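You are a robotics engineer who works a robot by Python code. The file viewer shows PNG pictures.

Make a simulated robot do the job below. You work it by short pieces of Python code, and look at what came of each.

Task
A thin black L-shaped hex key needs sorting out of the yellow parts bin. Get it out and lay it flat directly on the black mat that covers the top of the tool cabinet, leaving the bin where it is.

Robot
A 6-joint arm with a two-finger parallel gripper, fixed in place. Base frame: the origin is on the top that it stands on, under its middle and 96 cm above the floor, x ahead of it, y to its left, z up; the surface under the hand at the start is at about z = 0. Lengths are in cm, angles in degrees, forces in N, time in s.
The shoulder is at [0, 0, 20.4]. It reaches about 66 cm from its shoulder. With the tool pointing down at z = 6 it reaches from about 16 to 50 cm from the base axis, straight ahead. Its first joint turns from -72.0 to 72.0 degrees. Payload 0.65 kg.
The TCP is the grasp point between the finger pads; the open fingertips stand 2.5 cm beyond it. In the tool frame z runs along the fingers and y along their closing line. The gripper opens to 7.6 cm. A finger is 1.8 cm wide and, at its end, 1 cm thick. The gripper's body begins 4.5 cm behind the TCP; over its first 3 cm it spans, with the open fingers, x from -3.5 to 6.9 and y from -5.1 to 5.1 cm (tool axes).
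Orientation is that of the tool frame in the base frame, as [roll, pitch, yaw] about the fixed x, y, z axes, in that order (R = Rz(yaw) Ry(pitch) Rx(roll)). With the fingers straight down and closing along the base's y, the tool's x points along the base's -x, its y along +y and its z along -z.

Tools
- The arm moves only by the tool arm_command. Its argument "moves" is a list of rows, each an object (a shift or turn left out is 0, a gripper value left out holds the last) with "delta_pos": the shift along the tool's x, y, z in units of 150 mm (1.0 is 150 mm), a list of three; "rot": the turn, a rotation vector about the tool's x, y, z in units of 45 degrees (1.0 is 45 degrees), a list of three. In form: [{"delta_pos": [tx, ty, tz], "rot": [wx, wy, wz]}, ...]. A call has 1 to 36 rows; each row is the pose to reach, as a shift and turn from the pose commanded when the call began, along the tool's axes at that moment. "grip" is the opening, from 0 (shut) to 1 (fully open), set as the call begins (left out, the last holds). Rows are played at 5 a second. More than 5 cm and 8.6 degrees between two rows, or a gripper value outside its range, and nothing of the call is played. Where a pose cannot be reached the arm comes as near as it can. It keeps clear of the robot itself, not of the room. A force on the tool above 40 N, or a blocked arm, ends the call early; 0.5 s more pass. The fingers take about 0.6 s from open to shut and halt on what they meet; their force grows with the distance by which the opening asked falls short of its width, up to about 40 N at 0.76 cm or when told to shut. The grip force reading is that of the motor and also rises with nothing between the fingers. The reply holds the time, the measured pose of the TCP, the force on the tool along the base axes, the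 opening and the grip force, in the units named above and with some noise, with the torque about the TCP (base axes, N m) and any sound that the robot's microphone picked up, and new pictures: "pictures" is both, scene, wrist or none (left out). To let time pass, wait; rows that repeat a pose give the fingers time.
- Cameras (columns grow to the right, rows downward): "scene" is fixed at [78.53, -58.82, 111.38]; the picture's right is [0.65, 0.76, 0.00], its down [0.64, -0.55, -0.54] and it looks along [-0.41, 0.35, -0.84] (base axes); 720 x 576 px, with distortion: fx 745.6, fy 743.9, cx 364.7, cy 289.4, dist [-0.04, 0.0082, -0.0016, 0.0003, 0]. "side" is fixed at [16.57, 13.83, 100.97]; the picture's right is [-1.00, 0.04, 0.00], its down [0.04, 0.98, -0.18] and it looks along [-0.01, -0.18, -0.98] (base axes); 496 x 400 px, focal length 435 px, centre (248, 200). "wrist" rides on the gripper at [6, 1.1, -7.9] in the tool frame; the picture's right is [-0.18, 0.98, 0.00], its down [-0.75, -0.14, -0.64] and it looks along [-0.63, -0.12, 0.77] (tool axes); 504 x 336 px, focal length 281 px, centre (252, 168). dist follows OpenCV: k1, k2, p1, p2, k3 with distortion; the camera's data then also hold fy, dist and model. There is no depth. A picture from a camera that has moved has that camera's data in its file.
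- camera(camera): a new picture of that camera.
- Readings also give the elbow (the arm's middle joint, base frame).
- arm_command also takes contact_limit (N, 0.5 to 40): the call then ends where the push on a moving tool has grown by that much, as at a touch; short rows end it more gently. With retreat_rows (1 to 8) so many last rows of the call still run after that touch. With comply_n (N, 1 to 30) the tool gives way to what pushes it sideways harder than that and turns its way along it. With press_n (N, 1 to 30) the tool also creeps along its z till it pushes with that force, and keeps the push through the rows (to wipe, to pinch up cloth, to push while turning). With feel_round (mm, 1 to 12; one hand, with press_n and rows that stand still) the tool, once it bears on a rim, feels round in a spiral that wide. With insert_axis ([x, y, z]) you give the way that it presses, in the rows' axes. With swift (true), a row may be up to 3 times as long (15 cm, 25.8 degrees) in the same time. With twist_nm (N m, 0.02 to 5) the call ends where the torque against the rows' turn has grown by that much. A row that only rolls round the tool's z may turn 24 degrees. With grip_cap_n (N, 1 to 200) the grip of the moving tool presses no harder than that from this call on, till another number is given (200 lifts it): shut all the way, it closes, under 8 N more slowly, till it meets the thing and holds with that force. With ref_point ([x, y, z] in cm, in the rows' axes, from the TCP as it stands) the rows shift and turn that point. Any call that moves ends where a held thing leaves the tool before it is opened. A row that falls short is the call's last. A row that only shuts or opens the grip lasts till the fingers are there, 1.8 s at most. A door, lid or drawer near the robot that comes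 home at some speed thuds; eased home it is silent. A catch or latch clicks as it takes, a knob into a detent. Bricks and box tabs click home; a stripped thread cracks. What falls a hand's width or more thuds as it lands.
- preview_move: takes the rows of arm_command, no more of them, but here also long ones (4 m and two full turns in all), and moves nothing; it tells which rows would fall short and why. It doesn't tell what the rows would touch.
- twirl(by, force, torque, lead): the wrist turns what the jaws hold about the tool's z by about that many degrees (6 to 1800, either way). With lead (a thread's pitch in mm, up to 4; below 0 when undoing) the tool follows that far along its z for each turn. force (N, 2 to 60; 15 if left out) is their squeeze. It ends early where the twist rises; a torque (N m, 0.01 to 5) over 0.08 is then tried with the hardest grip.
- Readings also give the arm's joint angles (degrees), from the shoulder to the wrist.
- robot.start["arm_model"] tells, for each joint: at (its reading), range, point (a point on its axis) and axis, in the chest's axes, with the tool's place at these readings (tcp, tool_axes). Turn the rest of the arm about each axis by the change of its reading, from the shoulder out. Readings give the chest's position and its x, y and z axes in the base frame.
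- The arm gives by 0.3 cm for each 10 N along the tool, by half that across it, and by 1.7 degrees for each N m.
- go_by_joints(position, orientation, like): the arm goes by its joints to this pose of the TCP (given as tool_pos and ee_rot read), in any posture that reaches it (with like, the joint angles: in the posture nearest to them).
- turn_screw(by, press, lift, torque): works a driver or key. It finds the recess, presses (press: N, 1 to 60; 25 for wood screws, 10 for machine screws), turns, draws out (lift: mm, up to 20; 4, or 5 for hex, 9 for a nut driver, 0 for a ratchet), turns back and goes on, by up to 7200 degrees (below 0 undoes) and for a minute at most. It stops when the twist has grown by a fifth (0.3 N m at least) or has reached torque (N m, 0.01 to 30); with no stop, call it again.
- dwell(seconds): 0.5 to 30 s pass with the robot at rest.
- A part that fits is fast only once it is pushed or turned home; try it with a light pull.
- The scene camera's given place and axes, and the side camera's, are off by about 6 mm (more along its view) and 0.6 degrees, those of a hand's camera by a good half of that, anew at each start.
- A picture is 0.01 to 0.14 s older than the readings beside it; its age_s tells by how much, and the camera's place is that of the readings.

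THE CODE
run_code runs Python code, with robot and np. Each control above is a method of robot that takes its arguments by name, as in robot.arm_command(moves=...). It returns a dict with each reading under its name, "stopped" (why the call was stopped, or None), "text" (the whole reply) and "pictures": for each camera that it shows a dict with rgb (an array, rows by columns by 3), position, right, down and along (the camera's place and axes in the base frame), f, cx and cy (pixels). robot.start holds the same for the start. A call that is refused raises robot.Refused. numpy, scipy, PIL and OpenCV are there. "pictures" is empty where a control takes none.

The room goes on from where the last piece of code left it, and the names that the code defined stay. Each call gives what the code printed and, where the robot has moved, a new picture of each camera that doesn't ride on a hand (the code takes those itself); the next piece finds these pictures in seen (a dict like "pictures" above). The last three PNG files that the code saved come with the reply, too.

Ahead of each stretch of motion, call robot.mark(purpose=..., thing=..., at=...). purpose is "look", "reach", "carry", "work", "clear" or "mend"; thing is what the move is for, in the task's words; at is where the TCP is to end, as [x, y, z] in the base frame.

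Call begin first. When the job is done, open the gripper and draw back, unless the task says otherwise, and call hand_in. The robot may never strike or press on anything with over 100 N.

Request:
begin()

```text
The code runs in /workdir/runs/start0.
clock: 0.0
tool_pos: [20.15, -19.39, 26.19]
ee_rot: [180.0, 0.0, -179.9]
ft_force: [0.6, -0.9, -0.4]
ft_torque: [0.02, 0.01, 0.01]
gripper_width: 7.59
grasp_force: 0.0
joint angles: [44.0, -5.5, 0.0, 82.8, 0.1, 89.9, -44.0]
elbow: [-1.52, 1.05, 40.38]
chest position: [-0.09, 0.05, 20.36]
chest axes: [[1.0, 0.0002, 0.0], [-0.0002, 1.0, 0.0], [0.0, 0.0, 1.0]]
at 0 s; pictures: scene, side
```

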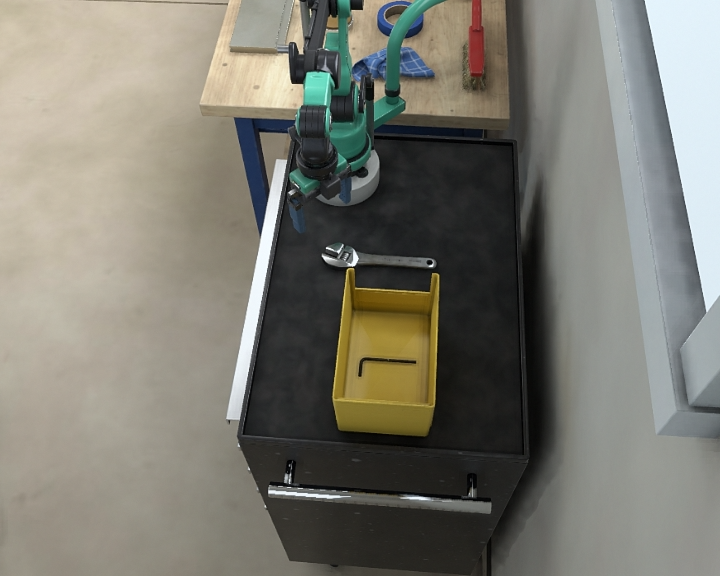

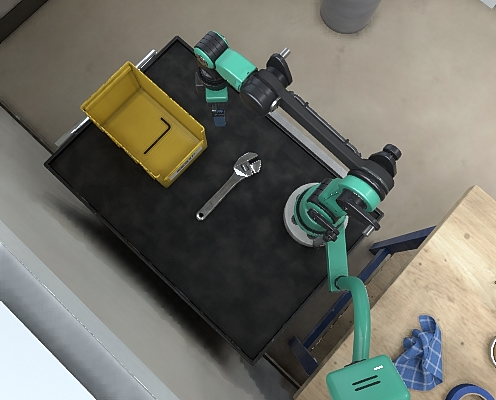

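```python
from PIL import Image
import cv2
print(robot.start.keys())
print({k:v for k,v in robot.start.items() if k not in('pictures','text')})
P=robot.start['pictures']
for k,p in P.items(): print(k,{a:b for a,b in p.items() if a!='rgb'})
w=robot.camera(camera='wrist')
pw=w['pictures']['wrist']
print({a:b for a,b in pw.items() if a!='rgb'})
Image.fromarray(pw['rgb']).resize((1008,672),Image.LANCZOS).save('w.png')
Image.fromarray(P['scene']['rgb'][230:460,290:490]).resize((1000,1150),Image.LANCZOS).save('a.png')
Image.fromarray(P['side']['rgb'][40:240,60:280]).resize((1100,1000),Image.LANCZOS).save('b.png')
```

```text
dict_keys(['stopped', 'text', 'clock', 'tool_pos', 'ee_rot', 'ft_force', 'ft_torque', 'gripper_width', 'grasp_force', 'joint angles', 'elbow', 'chest position', 'chest axes', 'pictures', 'arm_model'])
{'stopped': None, 'clock': 0.0, 'tool_pos': [20.15, -19.39, 26.19], 'ee_rot': [180.0, 0.0, -179.9], 'ft_force': [0.6, -0.9, -0.4], 'ft_torque': [0.02, 0.01, 0.01], 'gripper_width': 7.59, 'grasp_force': 0.0, 'joint angles': [44.0, -5.5, 0.0, 82.8, 0.1, 89.9, -44.0], 'elbow': [-1.52, 1.05, 40.38], 'chest position': [-0.09, 0.05, 20.36], 'chest axes': [[1.0, 0.0002, 0.0], [-0.0002, 1.0, 0.0], [0.0, 0.0, 1.0]], 'arm_model': {'at': [43.97, -5.47, 0.0, 82.77, 0.07, 89.92, -44.0], 'range': [[-69.0, 69.0], [-52.0, 84.0], [0.0, 0.0], [28.0, 167.0], [-164.0, 164.0], [-115.0, 115.0], [-172.0, 172.0]], 'point': [[0.0, 0.0, -10.4], [0.0, 0.0, 0.0], [-0.41, 0.4, 5.97], [-1.37, 1.32, 19.91], [12.91, -12.45, 22.43], [20.11, -19.39, 22.43], [20.12, -19.39, 16.53]], 'axis': [[0.0, 0.0, -1.0], [0.0, 0.0, 0.0], [0.0, 0.0, 0.0], [0.0, 0.0, 0.0], [0.7197, -0.6943, 0.0], [0.6943, 0.7197, 0.0012], [0.0018, -0.0001, -1.0]], 'slides': [False, False, False, False, False, False, False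], 'tcp': [20.14, -19.4, 5.83], 'tool_axes': [[-1.0, -0.0006, -0.0018], [-0.0006, 1.0, -0.0001], [0.0018, -0.0001, -1.0]]}}
scene {'position': array([ 78.53, -58.82, 111.38]), 'right': array([0.6541, 0.7564, 0.    ]), 'down': array([ 0.6372, -0.5511, -0.5387]), 'along': array([-0.4075,  0.3524, -0.8425]), 'f': 745.6, 'cx': 364.7, 'cy': 289.4, 'fy': 743.9, 'dist': array([-0.04  ,  0.0082, -0.0016,  0.0003,  0.    ]), 'model': 'radial', 'age_s': 0.08}
wrist {'position': array([ 14.23, -18.27,  34.13]), 'right': array([ 0.1822,  0.9833, -0.    ]), 'down': array([ 0.7523, -0.1394,  0.6439]), 'along': array([ 0.6331, -0.1174, -0.7651]), 'f': 281.3, 'cx': 252.0, 'cy': 168.0, 'age_s': 0.044}
side {'position': array([ 16.57,  13.83, 100.97]), 'right': array([-0.9993,  0.0367,  0.    ]), 'down': array([ 0.0361,  0.9824, -0.1834]), 'along': array([-0.0067, -0.1833, -0.983 ]), 'f': 435.2, 'cx': 248.0, 'cy': 200.0, 'age_s': 0.092}
{'position': array([ 14.23, -18.27,  34.13]), 'right': array([ 0.1822,  0.9833, -0.    ]), 'down': array([ 0.7523, -0.1394,  0.6439]), 'along': array([ 0.6331, -0.1174, -0.7651]), 'f': 281.3, 'cx': 252.0, 'cy': 168.0, 'age_s': 0.044}
at 0 s; pictures: w.png, a.png, b.png
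```

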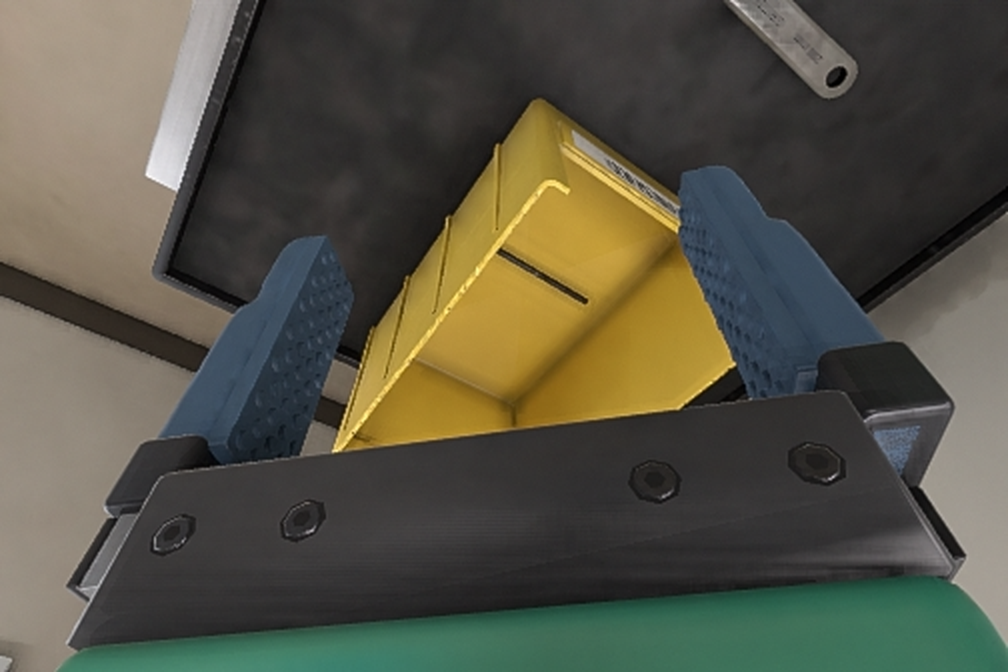

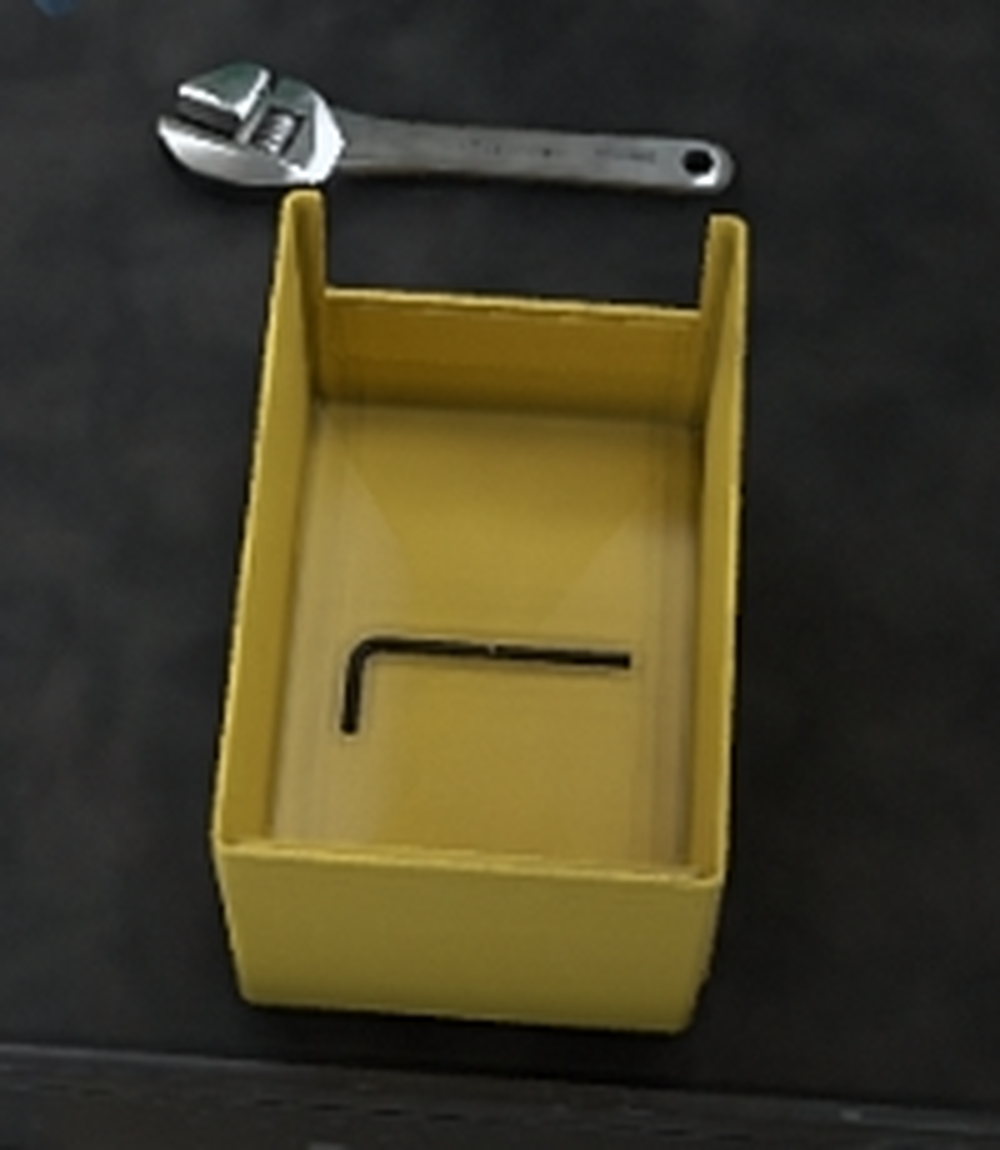

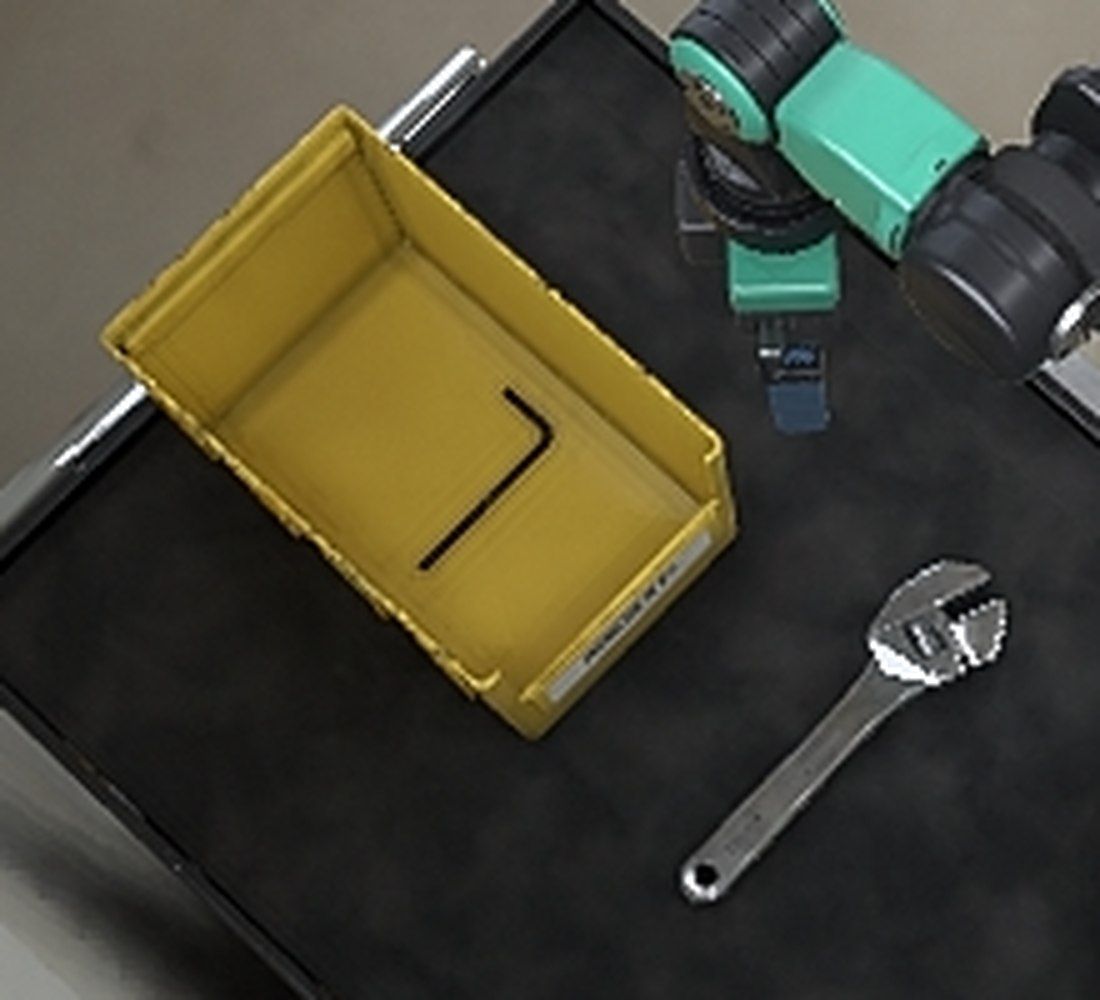

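```python
def ray(p,u,v):
    if 'dist' in p:
        K=np.array([[p['f'],0,p['cx']],[0,p.get('fy',p['f']),p['cy']],[0,0,1]])
        x,y=cv2.undistortPoints(np.array([[[u,v]]],float),K,np.array(p['dist']))[0,0]
    else: x,y=(u-p['cx'])/p['f'],(v-p['cy'])/p['f']
    d=p['along']+x*p['right']+y*p['down']; return np.array(p['position'],float),d/np.linalg.norm(d)
def tri(*obs):
    A=np.zeros((3,3));b=np.zeros(3);rs=[ray(*o) for o in obs]
    for o,d in rs:
        M=np.eye(3)-np.outer(d,d);A+=M;b+=M@o
    X=np.linalg.solve(A,b)
    return X.round(2),[round(float(np.linalg.norm(np.cross(X-o,d))),2) for o,d in rs]
def onz(p,u,v,z):
    o,d=ray(p,u,v);return (o+d*(z-o[2])/d[2]).round(2)
def proj(p,X):
    d=np.array(X,float)-p['position'];x=d@p['right']/(d@p['along']);y=d@p['down']/(d@p['along'])
    if 'dist' in p:
        k1,k2,p1,p2,k3=p['dist'];r=x*x+y*y;s=1+k1*r+k2*r*r+k3*r**3
        x,y=x*s+2*p1*x*y+p2*(r+2*x*x),y*s+p1*(r+2*y*y)+2*p2*x*y
    return np.array([p['cx']+p['f']*x,p['cy']+p.get('fy',p['f'])*y])
S=lambda x,y:(P['scene'],290+x/5-.5,230+y/5-.5)
D=lambda x,y:(P['side'],60+x/5-.5,40+y/5-.5)
W=lambda x,y:(pw,x/2-.5,y/2-.5)
feat={'longtip':[S(630,661),D(421,570),W(587,302)],
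'corner':[S(358,645),D(553,437)],
'shorttip':[S(349,733),D(507,391)],
'rim back L':[S(216,845),D(340,105)],
'rim back R':[S(722,880),D(102,340)],
'rim front L':[S(288,195),D(722,440),W(548,180)],
'rim front R':[S(745,220),D(480,692)],
'low front L':[S(325,290),D(718,500)],
'low front R':[S(702,315),D(528,695)],
'wrench hole':[S(697,163),D(705,877),W(836,76)],
'floor front L':[S(320,402),D(705,505)],
}
for k,o in feat.items(): print(k,tri(*o), tri(*o[:2])[0] if len(o)>2 else '', [onz(*a,0.4) for a in o])
```

```text
longtip (array([ 40.63, -16.46,   0.37]), [1.22, 0.73, 0.66]) [ 40.89 -16.32   1.42] [array([ 41.21, -15.37,   0.4 ]), array([ 40.47, -17.18,   0.4 ]), array([ 39.9 , -16.82,   0.4 ])]
corner (array([ 34.57, -22.69,   1.48]), [0.85, 0.85])  [array([ 34.83, -21.83,   0.4 ]), array([ 34.11, -23.65,   0.4 ])]
shorttip (array([ 36.8 , -25.06,   1.52]), [0.89, 0.89])  [array([ 37.11, -24.18,   0.4 ]), array([ 36.35, -26.09,   0.4 ])]
rim back L (array([ 41.58, -33.84,  13.4 ]), [0.72, 0.72])  [array([ 37.35, -30.05,   0.4 ]), array([ 44.69, -41.49,   0.4 ])]
rim back R (array([ 51.76, -23.57,  13.01]), [0.72, 0.72])  [array([ 48.95, -18.52,   0.4 ]), array([ 56.16, -29.45,   0.4 ])]
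rim front L (array([ 25.  , -18.  ,  12.37]), [1.32, 0.78, 0.73]) [ 25.44 -17.83  13.27] [array([ 19.4 , -11.87,   0.4 ]), array([ 25.92, -23.2 ,   0.4 ]), array([ 29.83, -18.39,   0.4 ])]
rim front R (array([35.67, -7.39, 12.99]), [0.87, 0.87])  [array([30.94, -0.18,  0.4 ]), array([ 37.63, -11.06,   0.4 ])]
low front L (array([ 26.2 , -17.04,   7.74]), [0.97, 0.97])  [array([ 23.37, -13.5 ,   0.4 ]), array([ 26.17, -20.16,   0.4 ])]
low front R (array([34.9 , -8.36,  7.53]), [1.14, 1.14])  [array([32.86, -4.13,  0.4 ]), array([ 35.35, -10.83,   0.4 ])]
wrench hole (array([27.33, -1.  ,  0.29]), [1.4, 0.83, 0.73]) [27.75 -0.99  1.53] [array([28.01,  0.23,  0.4 ]), array([27.1 , -1.79,  0.4 ]), array([26.64, -1.6 ,  0.4 ])]
floor front L (array([ 27.28, -18.31,   3.27]), [1.01, 1.01])  [array([ 26.78, -16.64,   0.4 ]), array([ 26.8 , -19.94,   0.4 ])]
at 0 s; pictures: none, as the robot has not moved
```

```python
from scipy.spatial.transform import Rotation as Rot
def Rof(r): return Rot.from_euler('xyz',r,degrees=True).as_matrix()
R0=Rof(robot.start['ee_rot']);T0=np.array(robot.start['tool_pos'])
def overlay(p,box,sc,pts,name):
    x0,y0,x1,y1=box
    im=np.array(Image.fromarray(p['rgb'][y0:y1,x0:x1]).resize(((x1-x0)*sc,(y1-y0)*sc),Image.LANCZOS))
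    im=(255*(im/255.)**0.7).astype(np.uint8)
    for k,X in pts.items():
        u=(proj(p,X)+.5-[x0,y0])*sc
        cv2.circle(im,tuple(int(a) for a in u),3,(255,0,0),-1);cv2.putText(im,k,(int(u[0])+4,int(u[1])),0,.5,(255,255,0),1)
    Image.fromarray(im).save(name)
pts={'tcp':T0,'f+':T0+R0@[0,3.8,2.5],'f-':T0+R0@[0,-3.8,2.5],'cam':T0+R0@[6,1.1,-7.9],'base':[0,0,0]}
for sx in(-3.5,6.9):
    for sy in(-5.1,5.1): pts[f'{sx},{sy}']=T0+R0@[sx,sy,-4.5]
overlay(P['scene'],(260,90,400,250),7,pts,'a.png')
overlay(P['side'],(170,20,290,140),8,pts,'b.png')
```

```text
at 0 s; pictures: a.png, b.png
```

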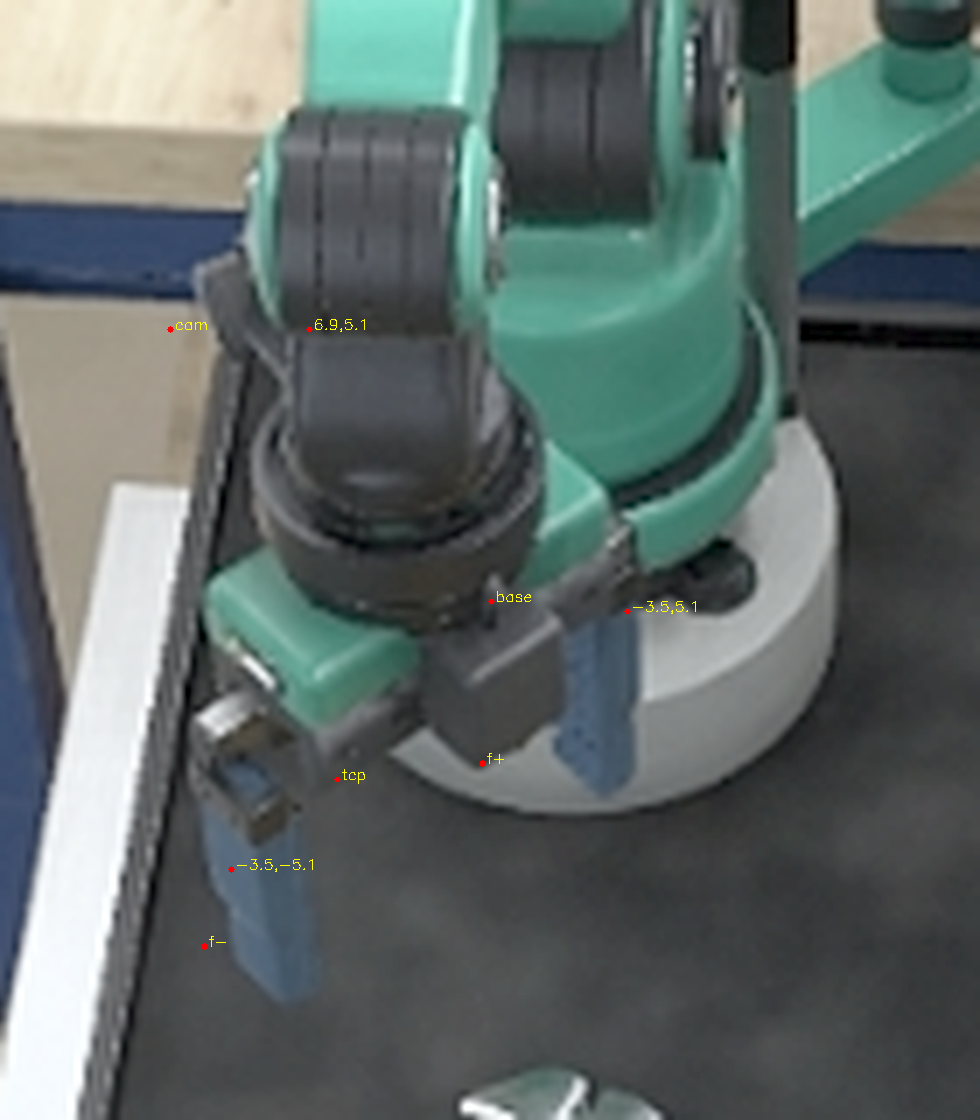

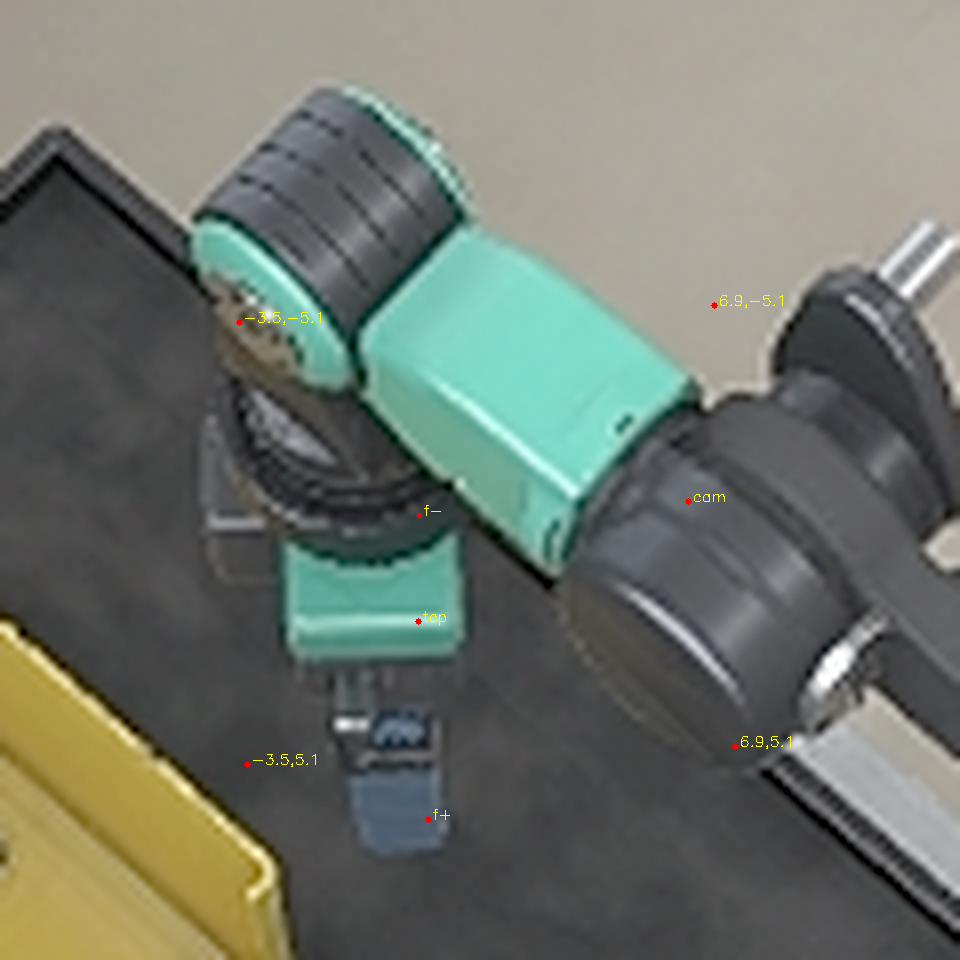

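```python
from scipy.optimize import least_squares
def adj(p,q):
    Rr=Rot.from_rotvec(np.radians(q[3:6])).as_matrix();o=dict(p)
    o['position']=p['position']+q[:3]
    for k in('right','down','along'):o[k]=Rr@p[k]
    return o
def ac(X): return np.array([(X[0]-X[1])/2**.5,(X[0]+X[1])/2**.5,X[2]]).round(2)
def xy(a,c,z): return np.array([(a+c)/2**.5,(c-a)/2**.5,z])
known=[(P['scene'],260+290/7-.5,90+985/7-.5,T0+R0@[0,-4.3,2.5]),(P['scene'],260+597/7-.5,90+778/7-.5,T0+R0@[0,4.3,2.5]),
       (P['side'],170+402/8-.5,20+850/8-.5,T0+R0@[0,4.7,2.5])]
names=[k for k in feat if k!='floor front L']
cams=[P['scene'],P['side'],pw];sig=[(.6,.6),(.6,.6),(.35,.35)]
def idx(p): return [i for i,c in enumerate(cams) if c is p][0]
def res(x):
    cs=[adj(c,x[6*i:6*i+6]) for i,c in enumerate(cams)];X=x[18:].reshape(-1,3);r=[]
    for i in range(3): r+=list(x[6*i:6*i+3]/sig[i][0])+list(x[6*i+3:6*i+6]/sig[i][1])
    for k,Xk in zip(names,X):
        for p,u,v in feat[k]: r+=list((proj(cs[idx(p)],Xk)-[u,v])/(1.5 if 'rim' in k or 'low' in k else .7))
        if k in('longtip','corner','shorttip'): r.append((Xk[2]-.5)/.2)
        if k=='wrench hole': r.append((Xk[2]-.6)/.3)
    for p,u,v,Xk in known: r+=list((proj(cs[idx(p)],Xk)-[u,v])/1.2)
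    return np.array(r)
x0=np.r_[np.zeros(18),np.concatenate([tri(*feat[k])[0] for k in names])]
s=least_squares(res,x0);print(s.cost,s.x[:18].reshape(3,6).round(2))
for k,X in zip(names,s.x[18:].reshape(-1,3)):print(k,X.round(2),ac(X))
cs=[adj(c,s.x[6*i:6*i+6]) for i,c in enumerate(cams)]
for k,uv in {'mat FL':(245,433),'mat FR':(523,453),'mat BR':(513,145),'mat BL':(296,140),'wr head':(322,255),'wr head2':(345,268),'wr end':(437,264),'binbotL':(339,430),'binbotR':(427,436)}.items():
    X=onz(cs[0],*uv,0);print(k,X,ac(X))
```

```text
5.083589172521736 [[-0.39 -0.12  0.41 -0.55  0.49  0.5 ]
 [-0.07 -0.03 -0.07  0.18  0.42 -0.16]
 [-0.31  0.03  0.2   0.14  0.18 -0.04]]
longtip [ 39.45 -16.77   0.54] [39.76 16.04  0.54]
corner [ 33.08 -23.28   0.52] [39.85  6.92  0.52]
shorttip [ 35.35 -25.64   0.52] [43.13  6.86  0.52]
rim back L [ 40.26 -34.45  12.58] [52.83  4.1  12.58]
rim back R [ 50.48 -24.02  12.25] [52.68 18.71 12.25]
rim front L [ 23.95 -18.29  12.48] [29.87  4.   12.48]
rim front R [34.27 -7.83 12.41] [29.77 18.7  12.41]
low front L [ 24.71 -17.59   6.95] [29.92  5.04  6.95]
low front R [33.51 -8.77  6.82] [29.9  17.49  6.82]
wrench hole [26.2  -1.5   0.67] [19.59 17.47  0.67]
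mat FL [ 30.97 -45.77   0.  ] [ 54.26 -10.47   0.  ]
mat FR [ 62.04 -14.71  -0.  ] [54.27 33.47 -0.  ]
mat BR [15.81 31.64  0.  ] [-11.19  33.55   0.  ]
mat BL [-14.25  -0.8    0.  ] [ -9.51 -10.64   0.  ]
wr head [ 11.84 -14.79   0.  ] [18.83 -2.09  0.  ]
wr head2 [ 16.84 -13.43   0.  ] [21.4   2.41  0.  ]
wr end [27.1  -0.22  0.  ] [19.32 19.01  0.  ]
binbotL [ 40.32 -34.06   0.  ] [52.59  4.43  0.  ]
binbotR [ 50.18 -24.14   0.  ] [52.55 18.41  0.  ]
at 0 s; pictures: none, as the robot has not moved
```

```python
last=robot.start
def rows_to(way,n,cur=None,ease=True):
    """way: list of (pos,R) ; smooth path through them"""
    cur=cur or last
    p0=np.array(cur['tool_pos']);Ra=Rof(cur['ee_rot'])
    ps=np.array([p0]+[w[0] for w in way],float)
    rv=np.array([np.zeros(3)]+[Rot.from_matrix(Ra.T@w[1]).as_rotvec() for w in way])
    d=np.r_[0,np.cumsum(np.linalg.norm(np.diff(ps,axis=0),axis=1)+1e-6)];d/=d[-1]
    t=np.arange(1,n+1)/n
    if ease:t=t*t*(3-2*t)
    out=[]
    for u in t:
        p=np.array([np.interp(u,d,ps[:,i]) for i in range(3)]);r=np.array([np.interp(u,d,rv[:,i]) for i in range(3)])
        out.append({'delta_pos':list(map(float,Ra.T@(p-p0)/15)),'rot':list(map(float,np.degrees(r)/45))})
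    return out
def show(r):
    print({k:r.get(k) for k in('stopped','clock','tool_pos','ee_rot','ft_force','ft_torque','gripper_width','grasp_force','joint angles')},ac(r['tool_pos']))
Rg=Rof([180,0,-135])
hov=xy(39.8,13.2,17.5)
rows=rows_to([(hov,Rg)],10)
print(robot.preview_move(moves=rows+rows_to([(xy(39.8,13.2,2.8),Rg)],1))['text'])
robot.mark(purpose='reach',thing='hex key',at=[float(v) for v in hov])
last=robot.arm_command(moves=rows,grip=0.4,pictures='wrist');show(last)
pw2=robot.camera(camera='wrist')['pictures']['wrist']
Image.fromarray(pw2['rgb']).resize((1512,1008),Image.LANCZOS).save('w.png')
```

```text
every row is in reach
{'stopped': None, 'clock': 2.4, 'tool_pos': [37.46, -18.84, 17.7], 'ee_rot': [-180.0, -0.3, -135.1], 'ft_force': [0.1, 0.3, -0.2], 'ft_torque': [0.0, -0.02, 0.03], 'gripper_width': 3.11, 'grasp_force': 0.1, 'joint angles': [26.5, 36.7, 0.0, 96.3, -0.2, 90.0, -71.4]} [39.81 13.17 17.7 ]
at 2 s; pictures: scene, side, w.png
```

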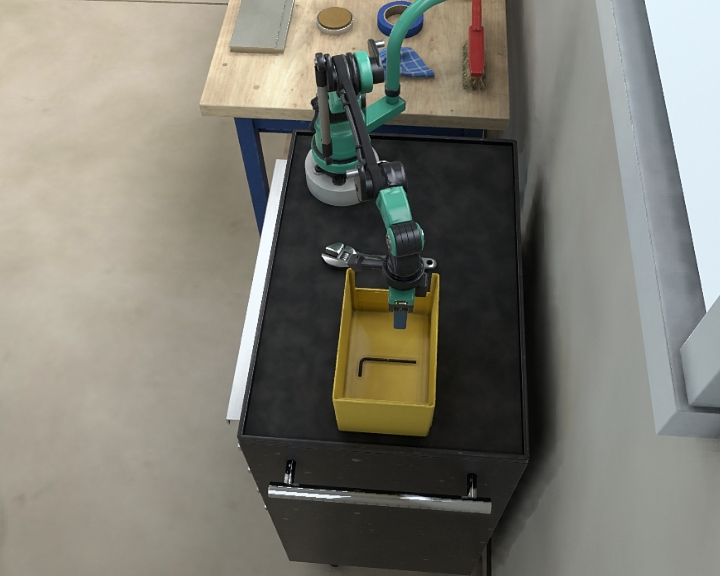

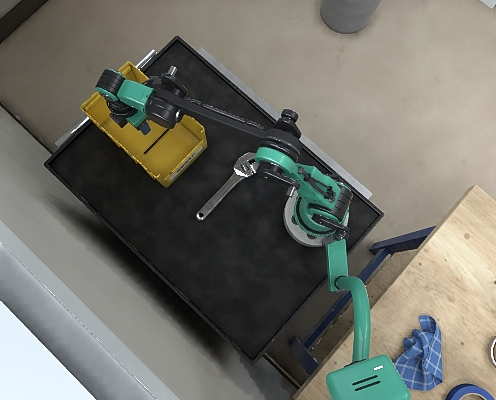

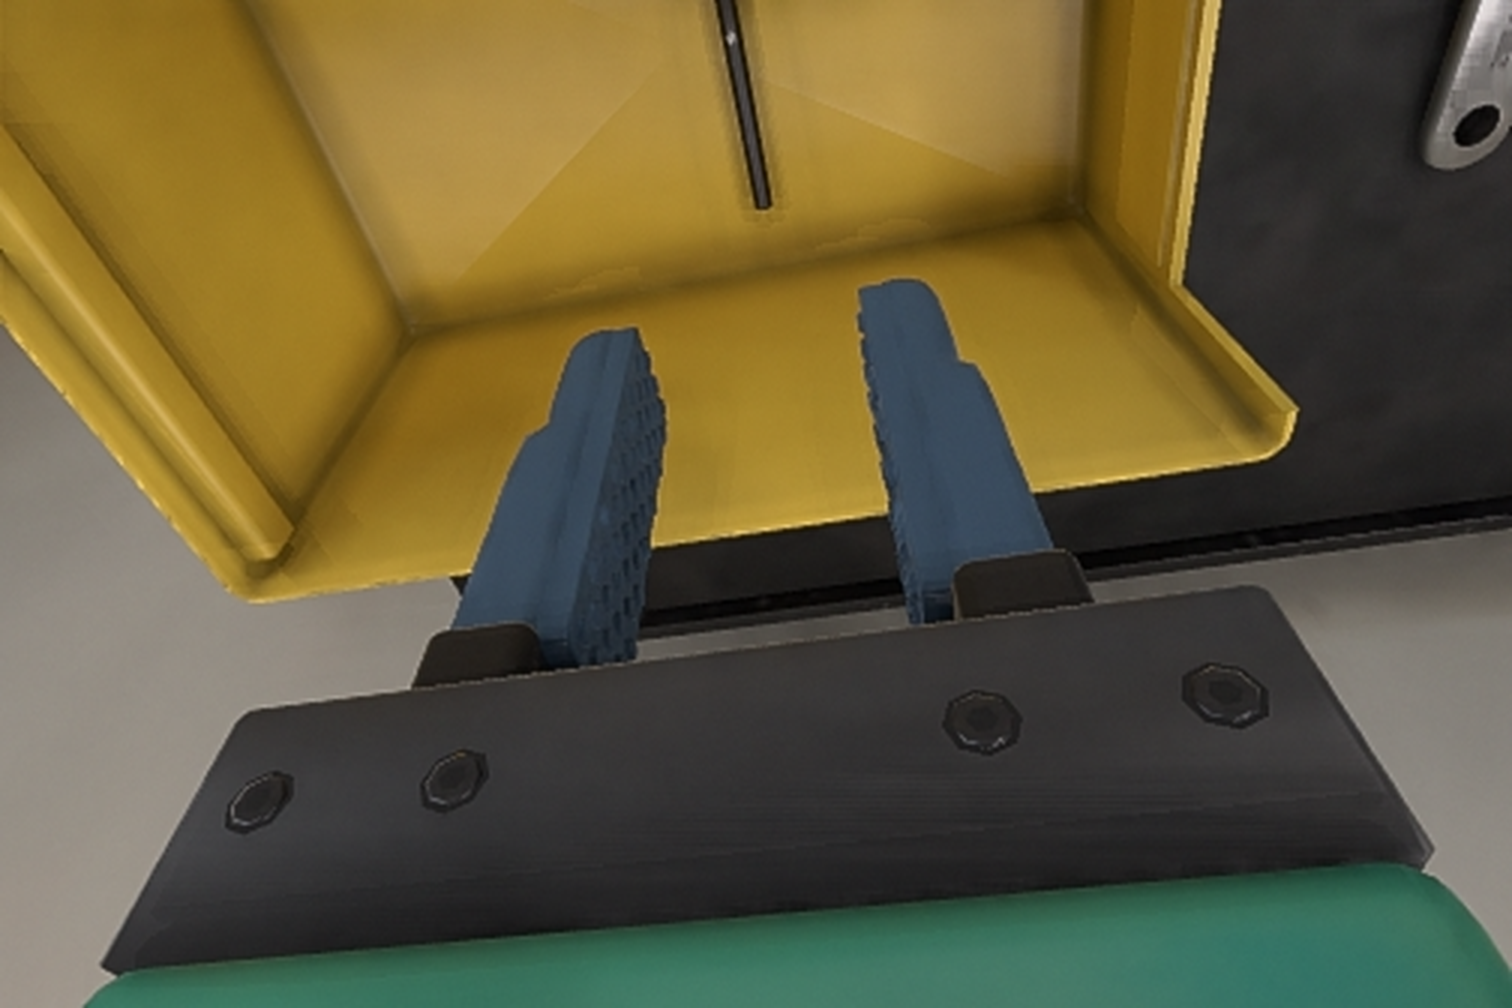

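```python
print({a:b for a,b in pw2.items() if a!='rgb'})
W2=lambda x,y:(pw2,x/3-.5,y/3-.5)
for k,uv,z in [('tip',(763,206),.55),('up',(724,3),.55),('rimFR',(1275,455),12.45),('rimBR',(240,598),12.45),('rimmid',(760,532),12.45),('floorBR',(410,330),.3),('floorFR',(1080,210),.3),('hole',(1478,125),.6)]:
    X=onz(*W2(*uv),z);print(k,X,ac(X))
print('tip',ac(tri(W2(763,206),W(587,302))[0]),tri(W2(763,206),W(587,302))[1])
print('hole',ac(tri(W2(1478,125),W(836,76))[0]),tri(W2(1478,125),W(836,76))[1])
R1=Rof(last['ee_rot']);T1=np.array(last['tool_pos'])
for sy in(-1,1): print(sy,(proj(pw2,T1+R1@[.9,sy*1.555,2.5])+.5)*3,(proj(pw2,T1+R1@[-.9,sy*1.555,2.5])+.5)*3)
pts={'tcp':T1,'f':T1+R1@[0,-2,2.5],'cam':T1+R1@[6,1.1,-7.9],'b':T1+R1@[-3.5,0,-4.5]}
sc2=dict(cs[0]);sc2['rgb']=seen['scene']['rgb'];sd2=dict(cs[1]);sd2['rgb']=seen['side']['rgb']
overlay(sc2,(320,210,460,380),7,pts,'a.png')
overlay(sd2,(70,50,220,190),7,pts,'b.png')
```

```text
{'position': array([ 32.5 , -22.12,  25.59]), 'right': array([-0.563 ,  0.8264, -0.0019]), 'down': array([0.6344, 0.4337, 0.6399]), 'along': array([ 0.5296,  0.3591, -0.7685]), 'f': 281.3, 'cx': 252.0, 'cy': 168.0, 'age_s': 0.02}
tip [ 40.06 -16.82   0.55] [40.22 16.43  0.55]
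up [ 36.29 -20.64   0.55] [40.26 11.07  0.55]
rimFR [34.88 -8.46 12.45] [30.65 18.68 12.45]
rimBR [ 50.3  -24.01  12.45] [52.55 18.59 12.45]
rimmid [ 42.12 -15.53  12.45] [40.76 18.8  12.45]
floorBR [ 50.17 -24.12   0.3 ] [52.53 18.42  0.3 ]
floorFR [34.85 -8.8   0.3 ] [30.87 18.42  0.3 ]
hole [26.9 -1.6  0.6] [20.15 17.89  0.6 ]
tip [40.28 16.57  0.05] [0.05, 0.05]
hole [19.92 17.95  0.19] [0.11, 0.11]
-1 [627.26890981 316.87177207] [661.45975109 425.14354614]
1 [856.8123282  277.04900251] [870.55996099 392.35540968]
at 2 s; pictures: a.png, b.png
```

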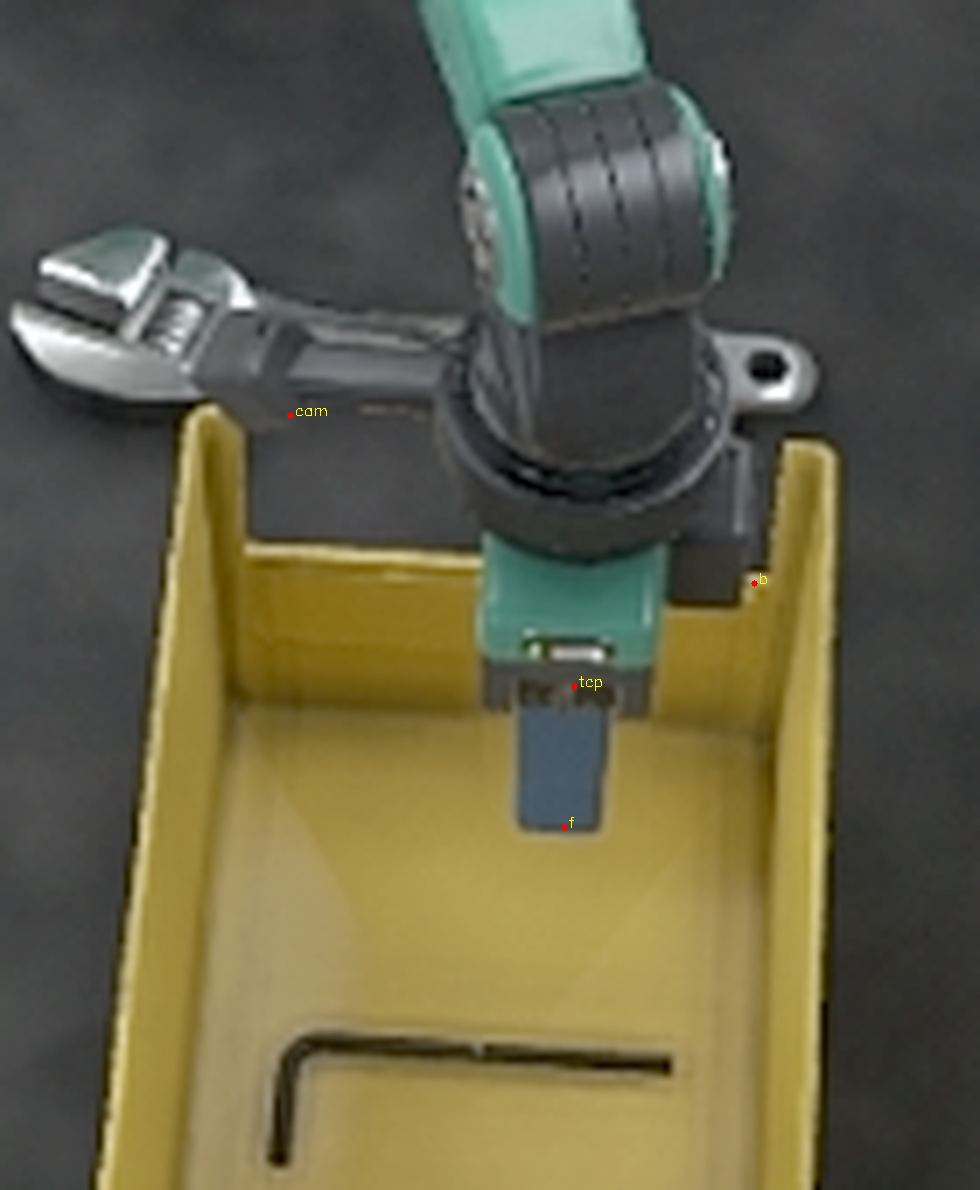

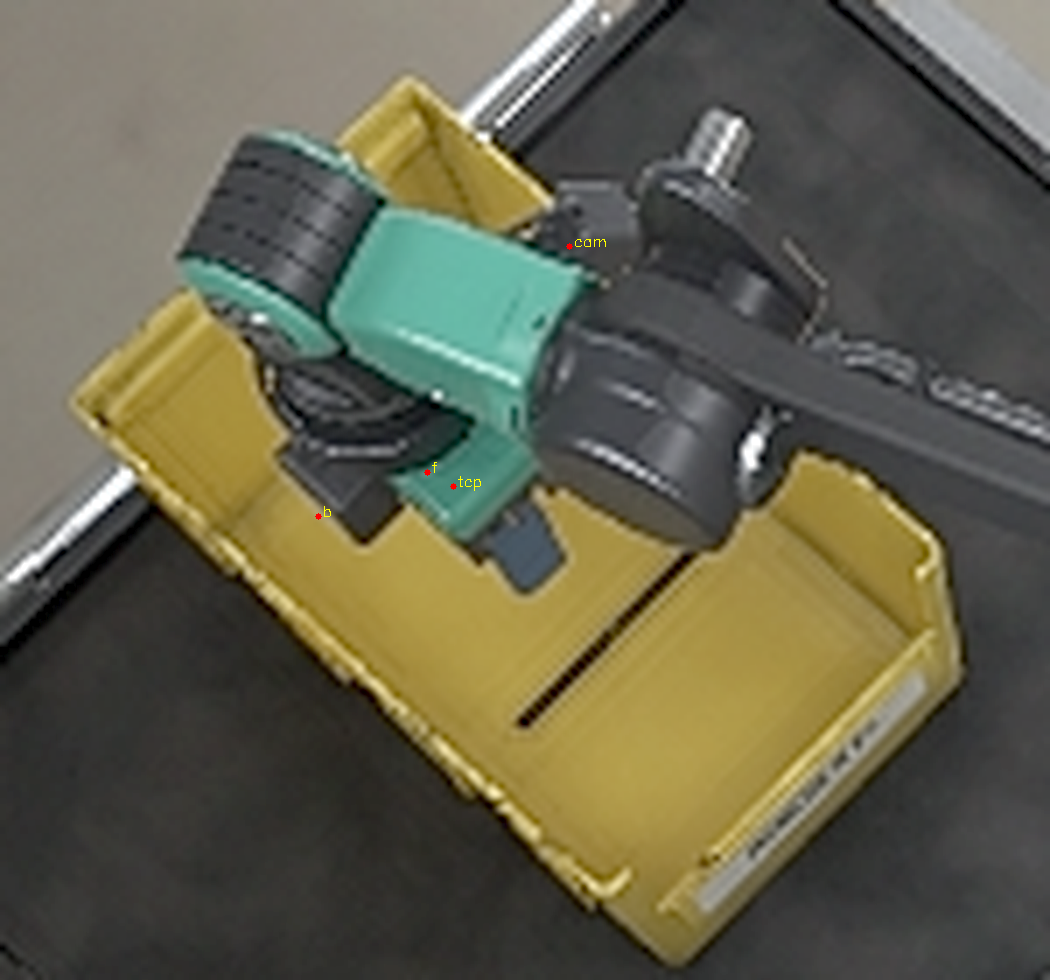

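```python
tgt=xy(40.15,13.5,6.3)
robot.mark(purpose='reach',thing='hex key',at=[float(v) for v in xy(40.15,13.5,2.9)])
cmd={'tool_pos':list(hov),'ee_rot':[180,0,-135]}
last=robot.arm_command(moves=rows_to([(tgt,Rg)],7,cur=cmd),grip=0.3);show(last)
cmd={'tool_pos':list(tgt),'ee_rot':[180,0,-135]}
pw3=robot.camera(camera='wrist')['pictures']['wrist']
Image.fromarray(pw3['rgb']).resize((1512,1008),Image.LANCZOS).save('w.png')
sc=robot.camera(camera='scene')['pictures']['scene']
Image.fromarray(sc['rgb'][250:440,320:460]).resize((840,1140),Image.LANCZOS).save('a.png')
```

```text
{'stopped': None, 'clock': 4.2, 'tool_pos': [38.07, -18.87, 6.23], 'ee_rot': [-179.9, 0.2, -135.0], 'ft_force': [-0.4, -0.6, -0.5], 'ft_torque': [0.0, -0.02, -0.01], 'gripper_width': 2.26, 'grasp_force': 0.2, 'joint angles': [26.4, 50.3, 0.0, 120.7, 0.1, 90.0, -71.3]} [40.26 13.58  6.23]
at 4 s; pictures: scene, side, w.png, a.png
```

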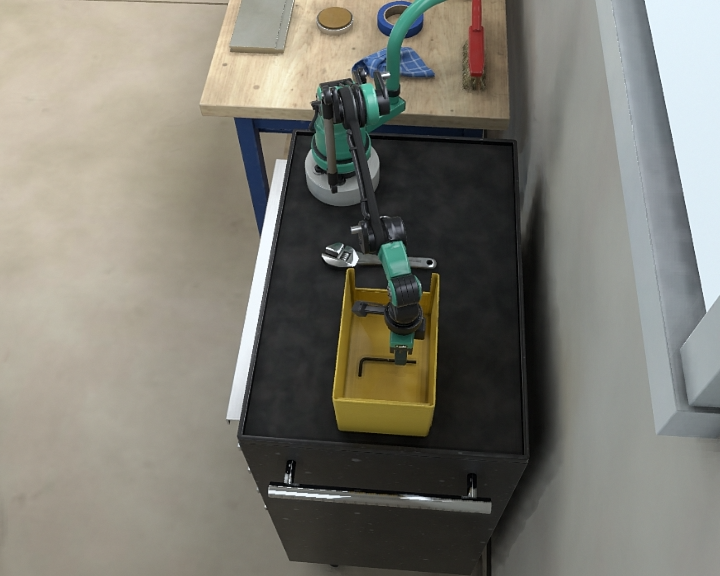

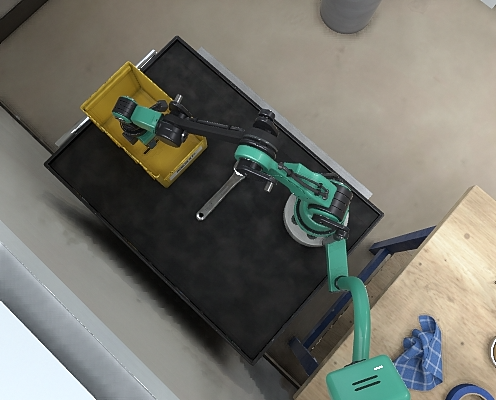

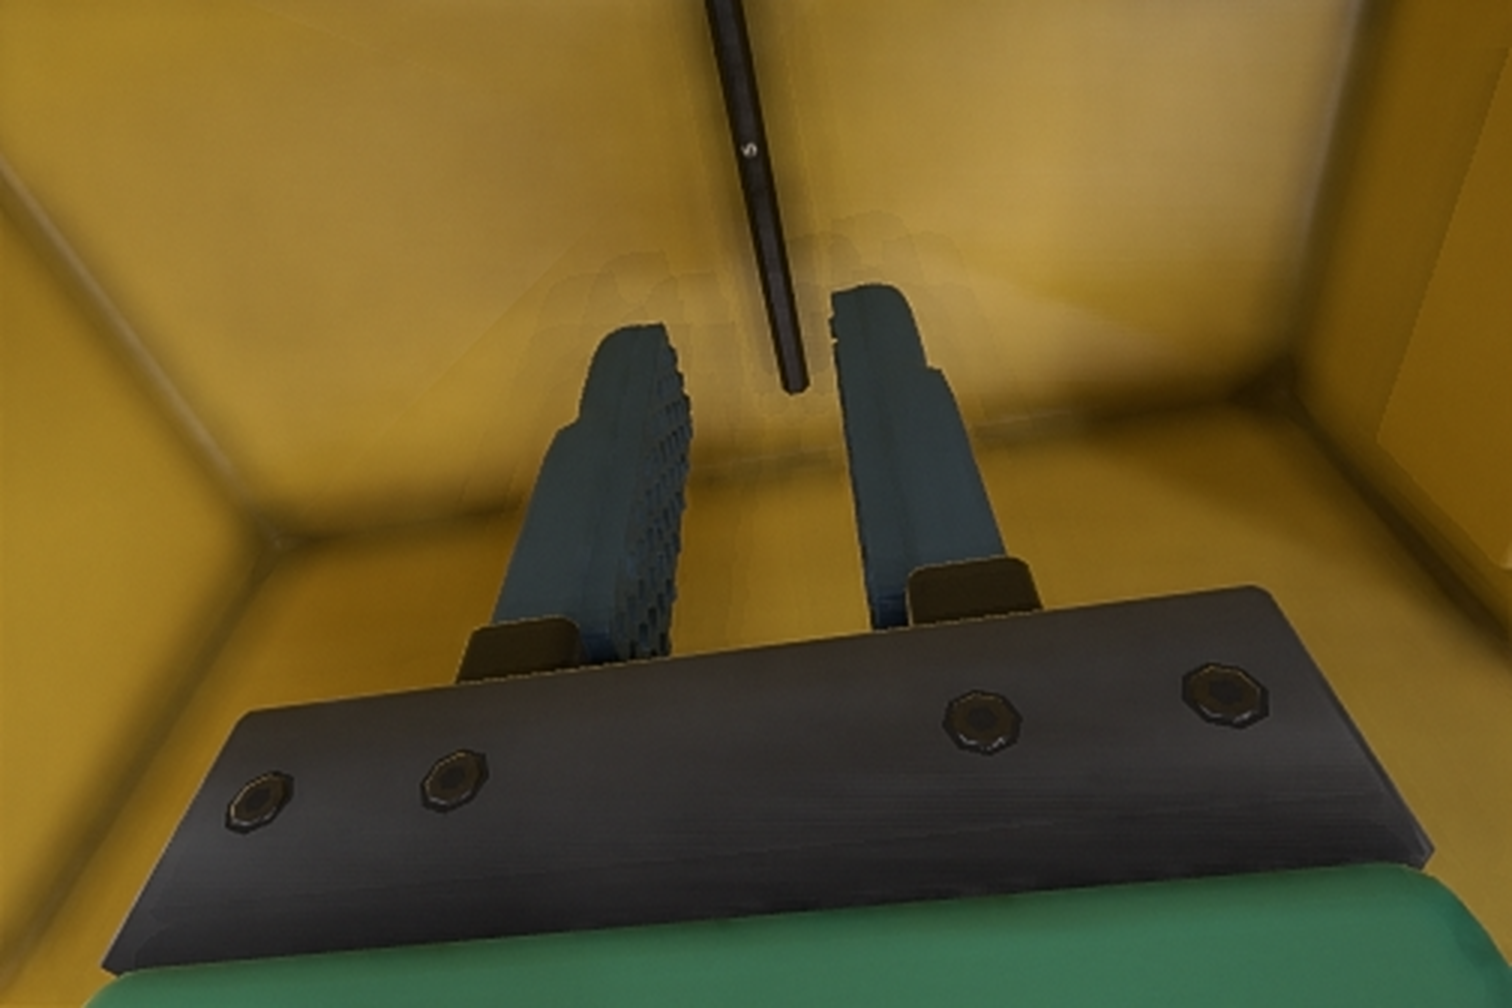

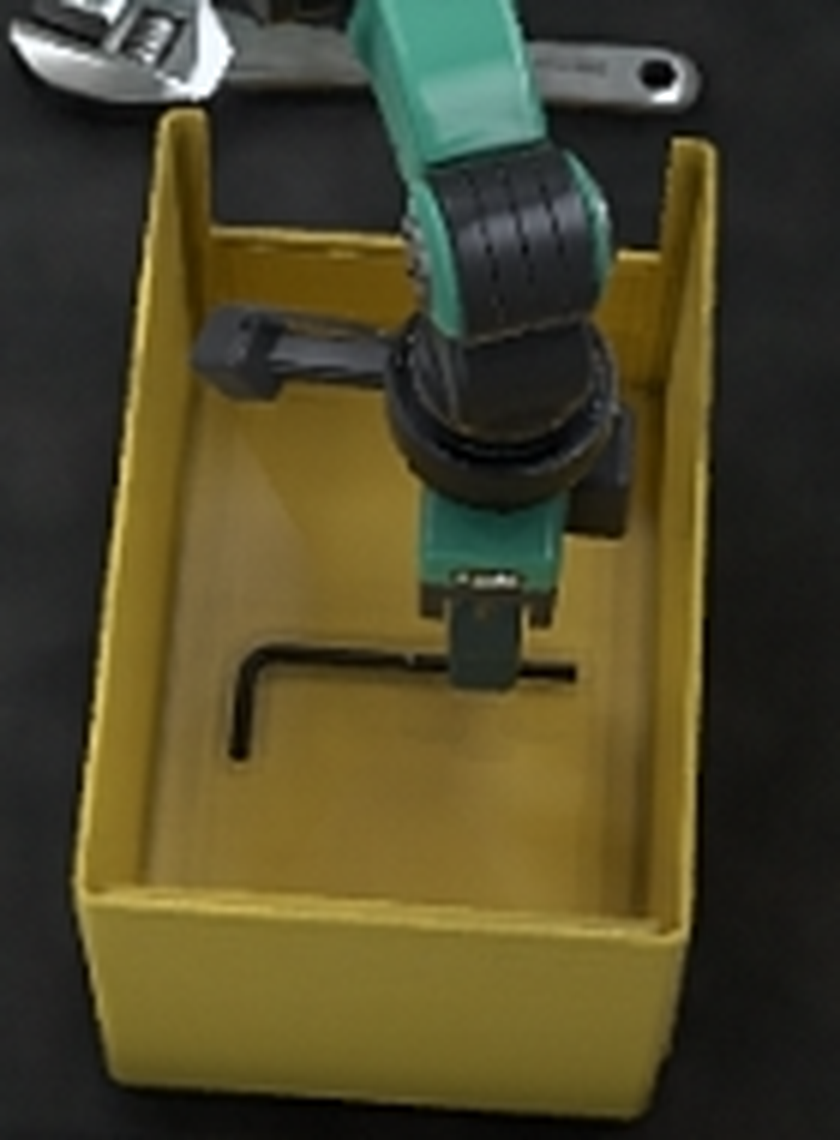

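```python
W3=lambda x,y:(pw3,x/3-.5,y/3-.5)
for k,o in {'tip':[W3(795,386),W2(763,204),W(587,302)],'mark':[W3(749,149),W2(732,38),W(537,274)]}.items():
    X,e=tri(*o);print(k,ac(X),e,ac(tri(*o[:2])[0]))
for uv in[(795,386),(749,149),(724,3),(706,3),(743,3)]:
    print(uv,ac(onz(*W3(*uv),.5)))
R1=Rof(last['ee_rot']);T1=np.array(last['tool_pos'])
for sy in(-1,1): print(sy,(proj(pw3,T1+R1@[.9,sy*1.13,2.5])+.5)*3,(proj(pw3,T1+R1@[-.9,sy*1.13,2.5])+.5)*3)
```

```text
tip [40.21 16.48  0.22] [0.04, 0.04, 0.04] [40.2  16.48  0.26]
mark [40.23 11.89  0.32] [0.05, 0.05, 0.09] [40.23 11.99  0.1 ]
(795, 386) [40.16 16.33  0.5 ]
(749, 149) [40.18 11.87  0.5 ]
(724, 3) [40.15  9.81  0.5 ]
(706, 3) [40.4   9.77  0.5 ]
(743, 3) [39.87  9.86  0.5 ]
-1 [671.50709152 302.72059314] [701.38418313 410.98475589]
1 [835.19817347 273.79278016] [850.81176942 387.02216177]
at 4 s; pictures: none, as the robot has not moved
```

```python
robot.mark(purpose='reach',thing='hex key',at=[float(v) for v in xy(40.15,13.5,2.75)])
zs=[5.8,5.3,4.8,4.3,3.85,3.5,3.25,3.1,3.0,2.9,2.8,2.7,2.6,2.5,2.4,2.3]
last=robot.arm_command(moves=[{'delta_pos':[0,0,(6.3-z)/15]} for z in zs],contact_limit=2.5,pictures='wrist');show(last);print(last['text'])
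pw4=robot.camera(camera='wrist')['pictures']['wrist']
Image.fromarray(pw4['rgb']).resize((1512,1008),Image.LANCZOS).save('w.png')
```

```text
{'stopped': "stopped in row 12: the force on the tool changed by as much as was asked; the commanded pose now lies on the row's line, as far along as the tool got", 'clock': 7.2, 'tool_pos': [38.08, -18.84, 2.91], 'ee_rot': [179.9, 0.2, -135.1], 'ft_force': [0.6, -0.3, 0.5], 'ft_torque': [0.01, 0.01, -0.01], 'gripper_width': 2.26, 'grasp_force': 0.0, 'joint angles': [26.5, 55.9, 0.0, 127.3, 0.1, 90.0, -71.4]} [40.25 13.6   2.91]
clock: 7.2
tool_pos: [38.08, -18.84, 2.91]
ee_rot: [179.9, 0.2, -135.1]
ft_force: [0.6, -0.3, 0.5]
ft_torque: [0.01, 0.01, -0.01]
gripper_width: 2.26
grasp_force: 0.0
joint angles: [26.5, 55.9, 0.0, 127.3, 0.1, 90.0, -71.4]
elbow: [14.57, -7.21, 31.32]
joints allow a turn about the tool's z of: [240.0, -100.0]
chest position: [-0.09, 0.05, 20.36]
chest axes: [[1.0, 0.0, 0.0], [0.0, 1.0, 0.0], [0.0, 0.0, 1.0]]
stopped in row 12: the force on the tool changed by as much as was asked; the commanded pose now lies on the row's line, as far along as the tool got
at 7 s; pictures: scene, side, w.png
```

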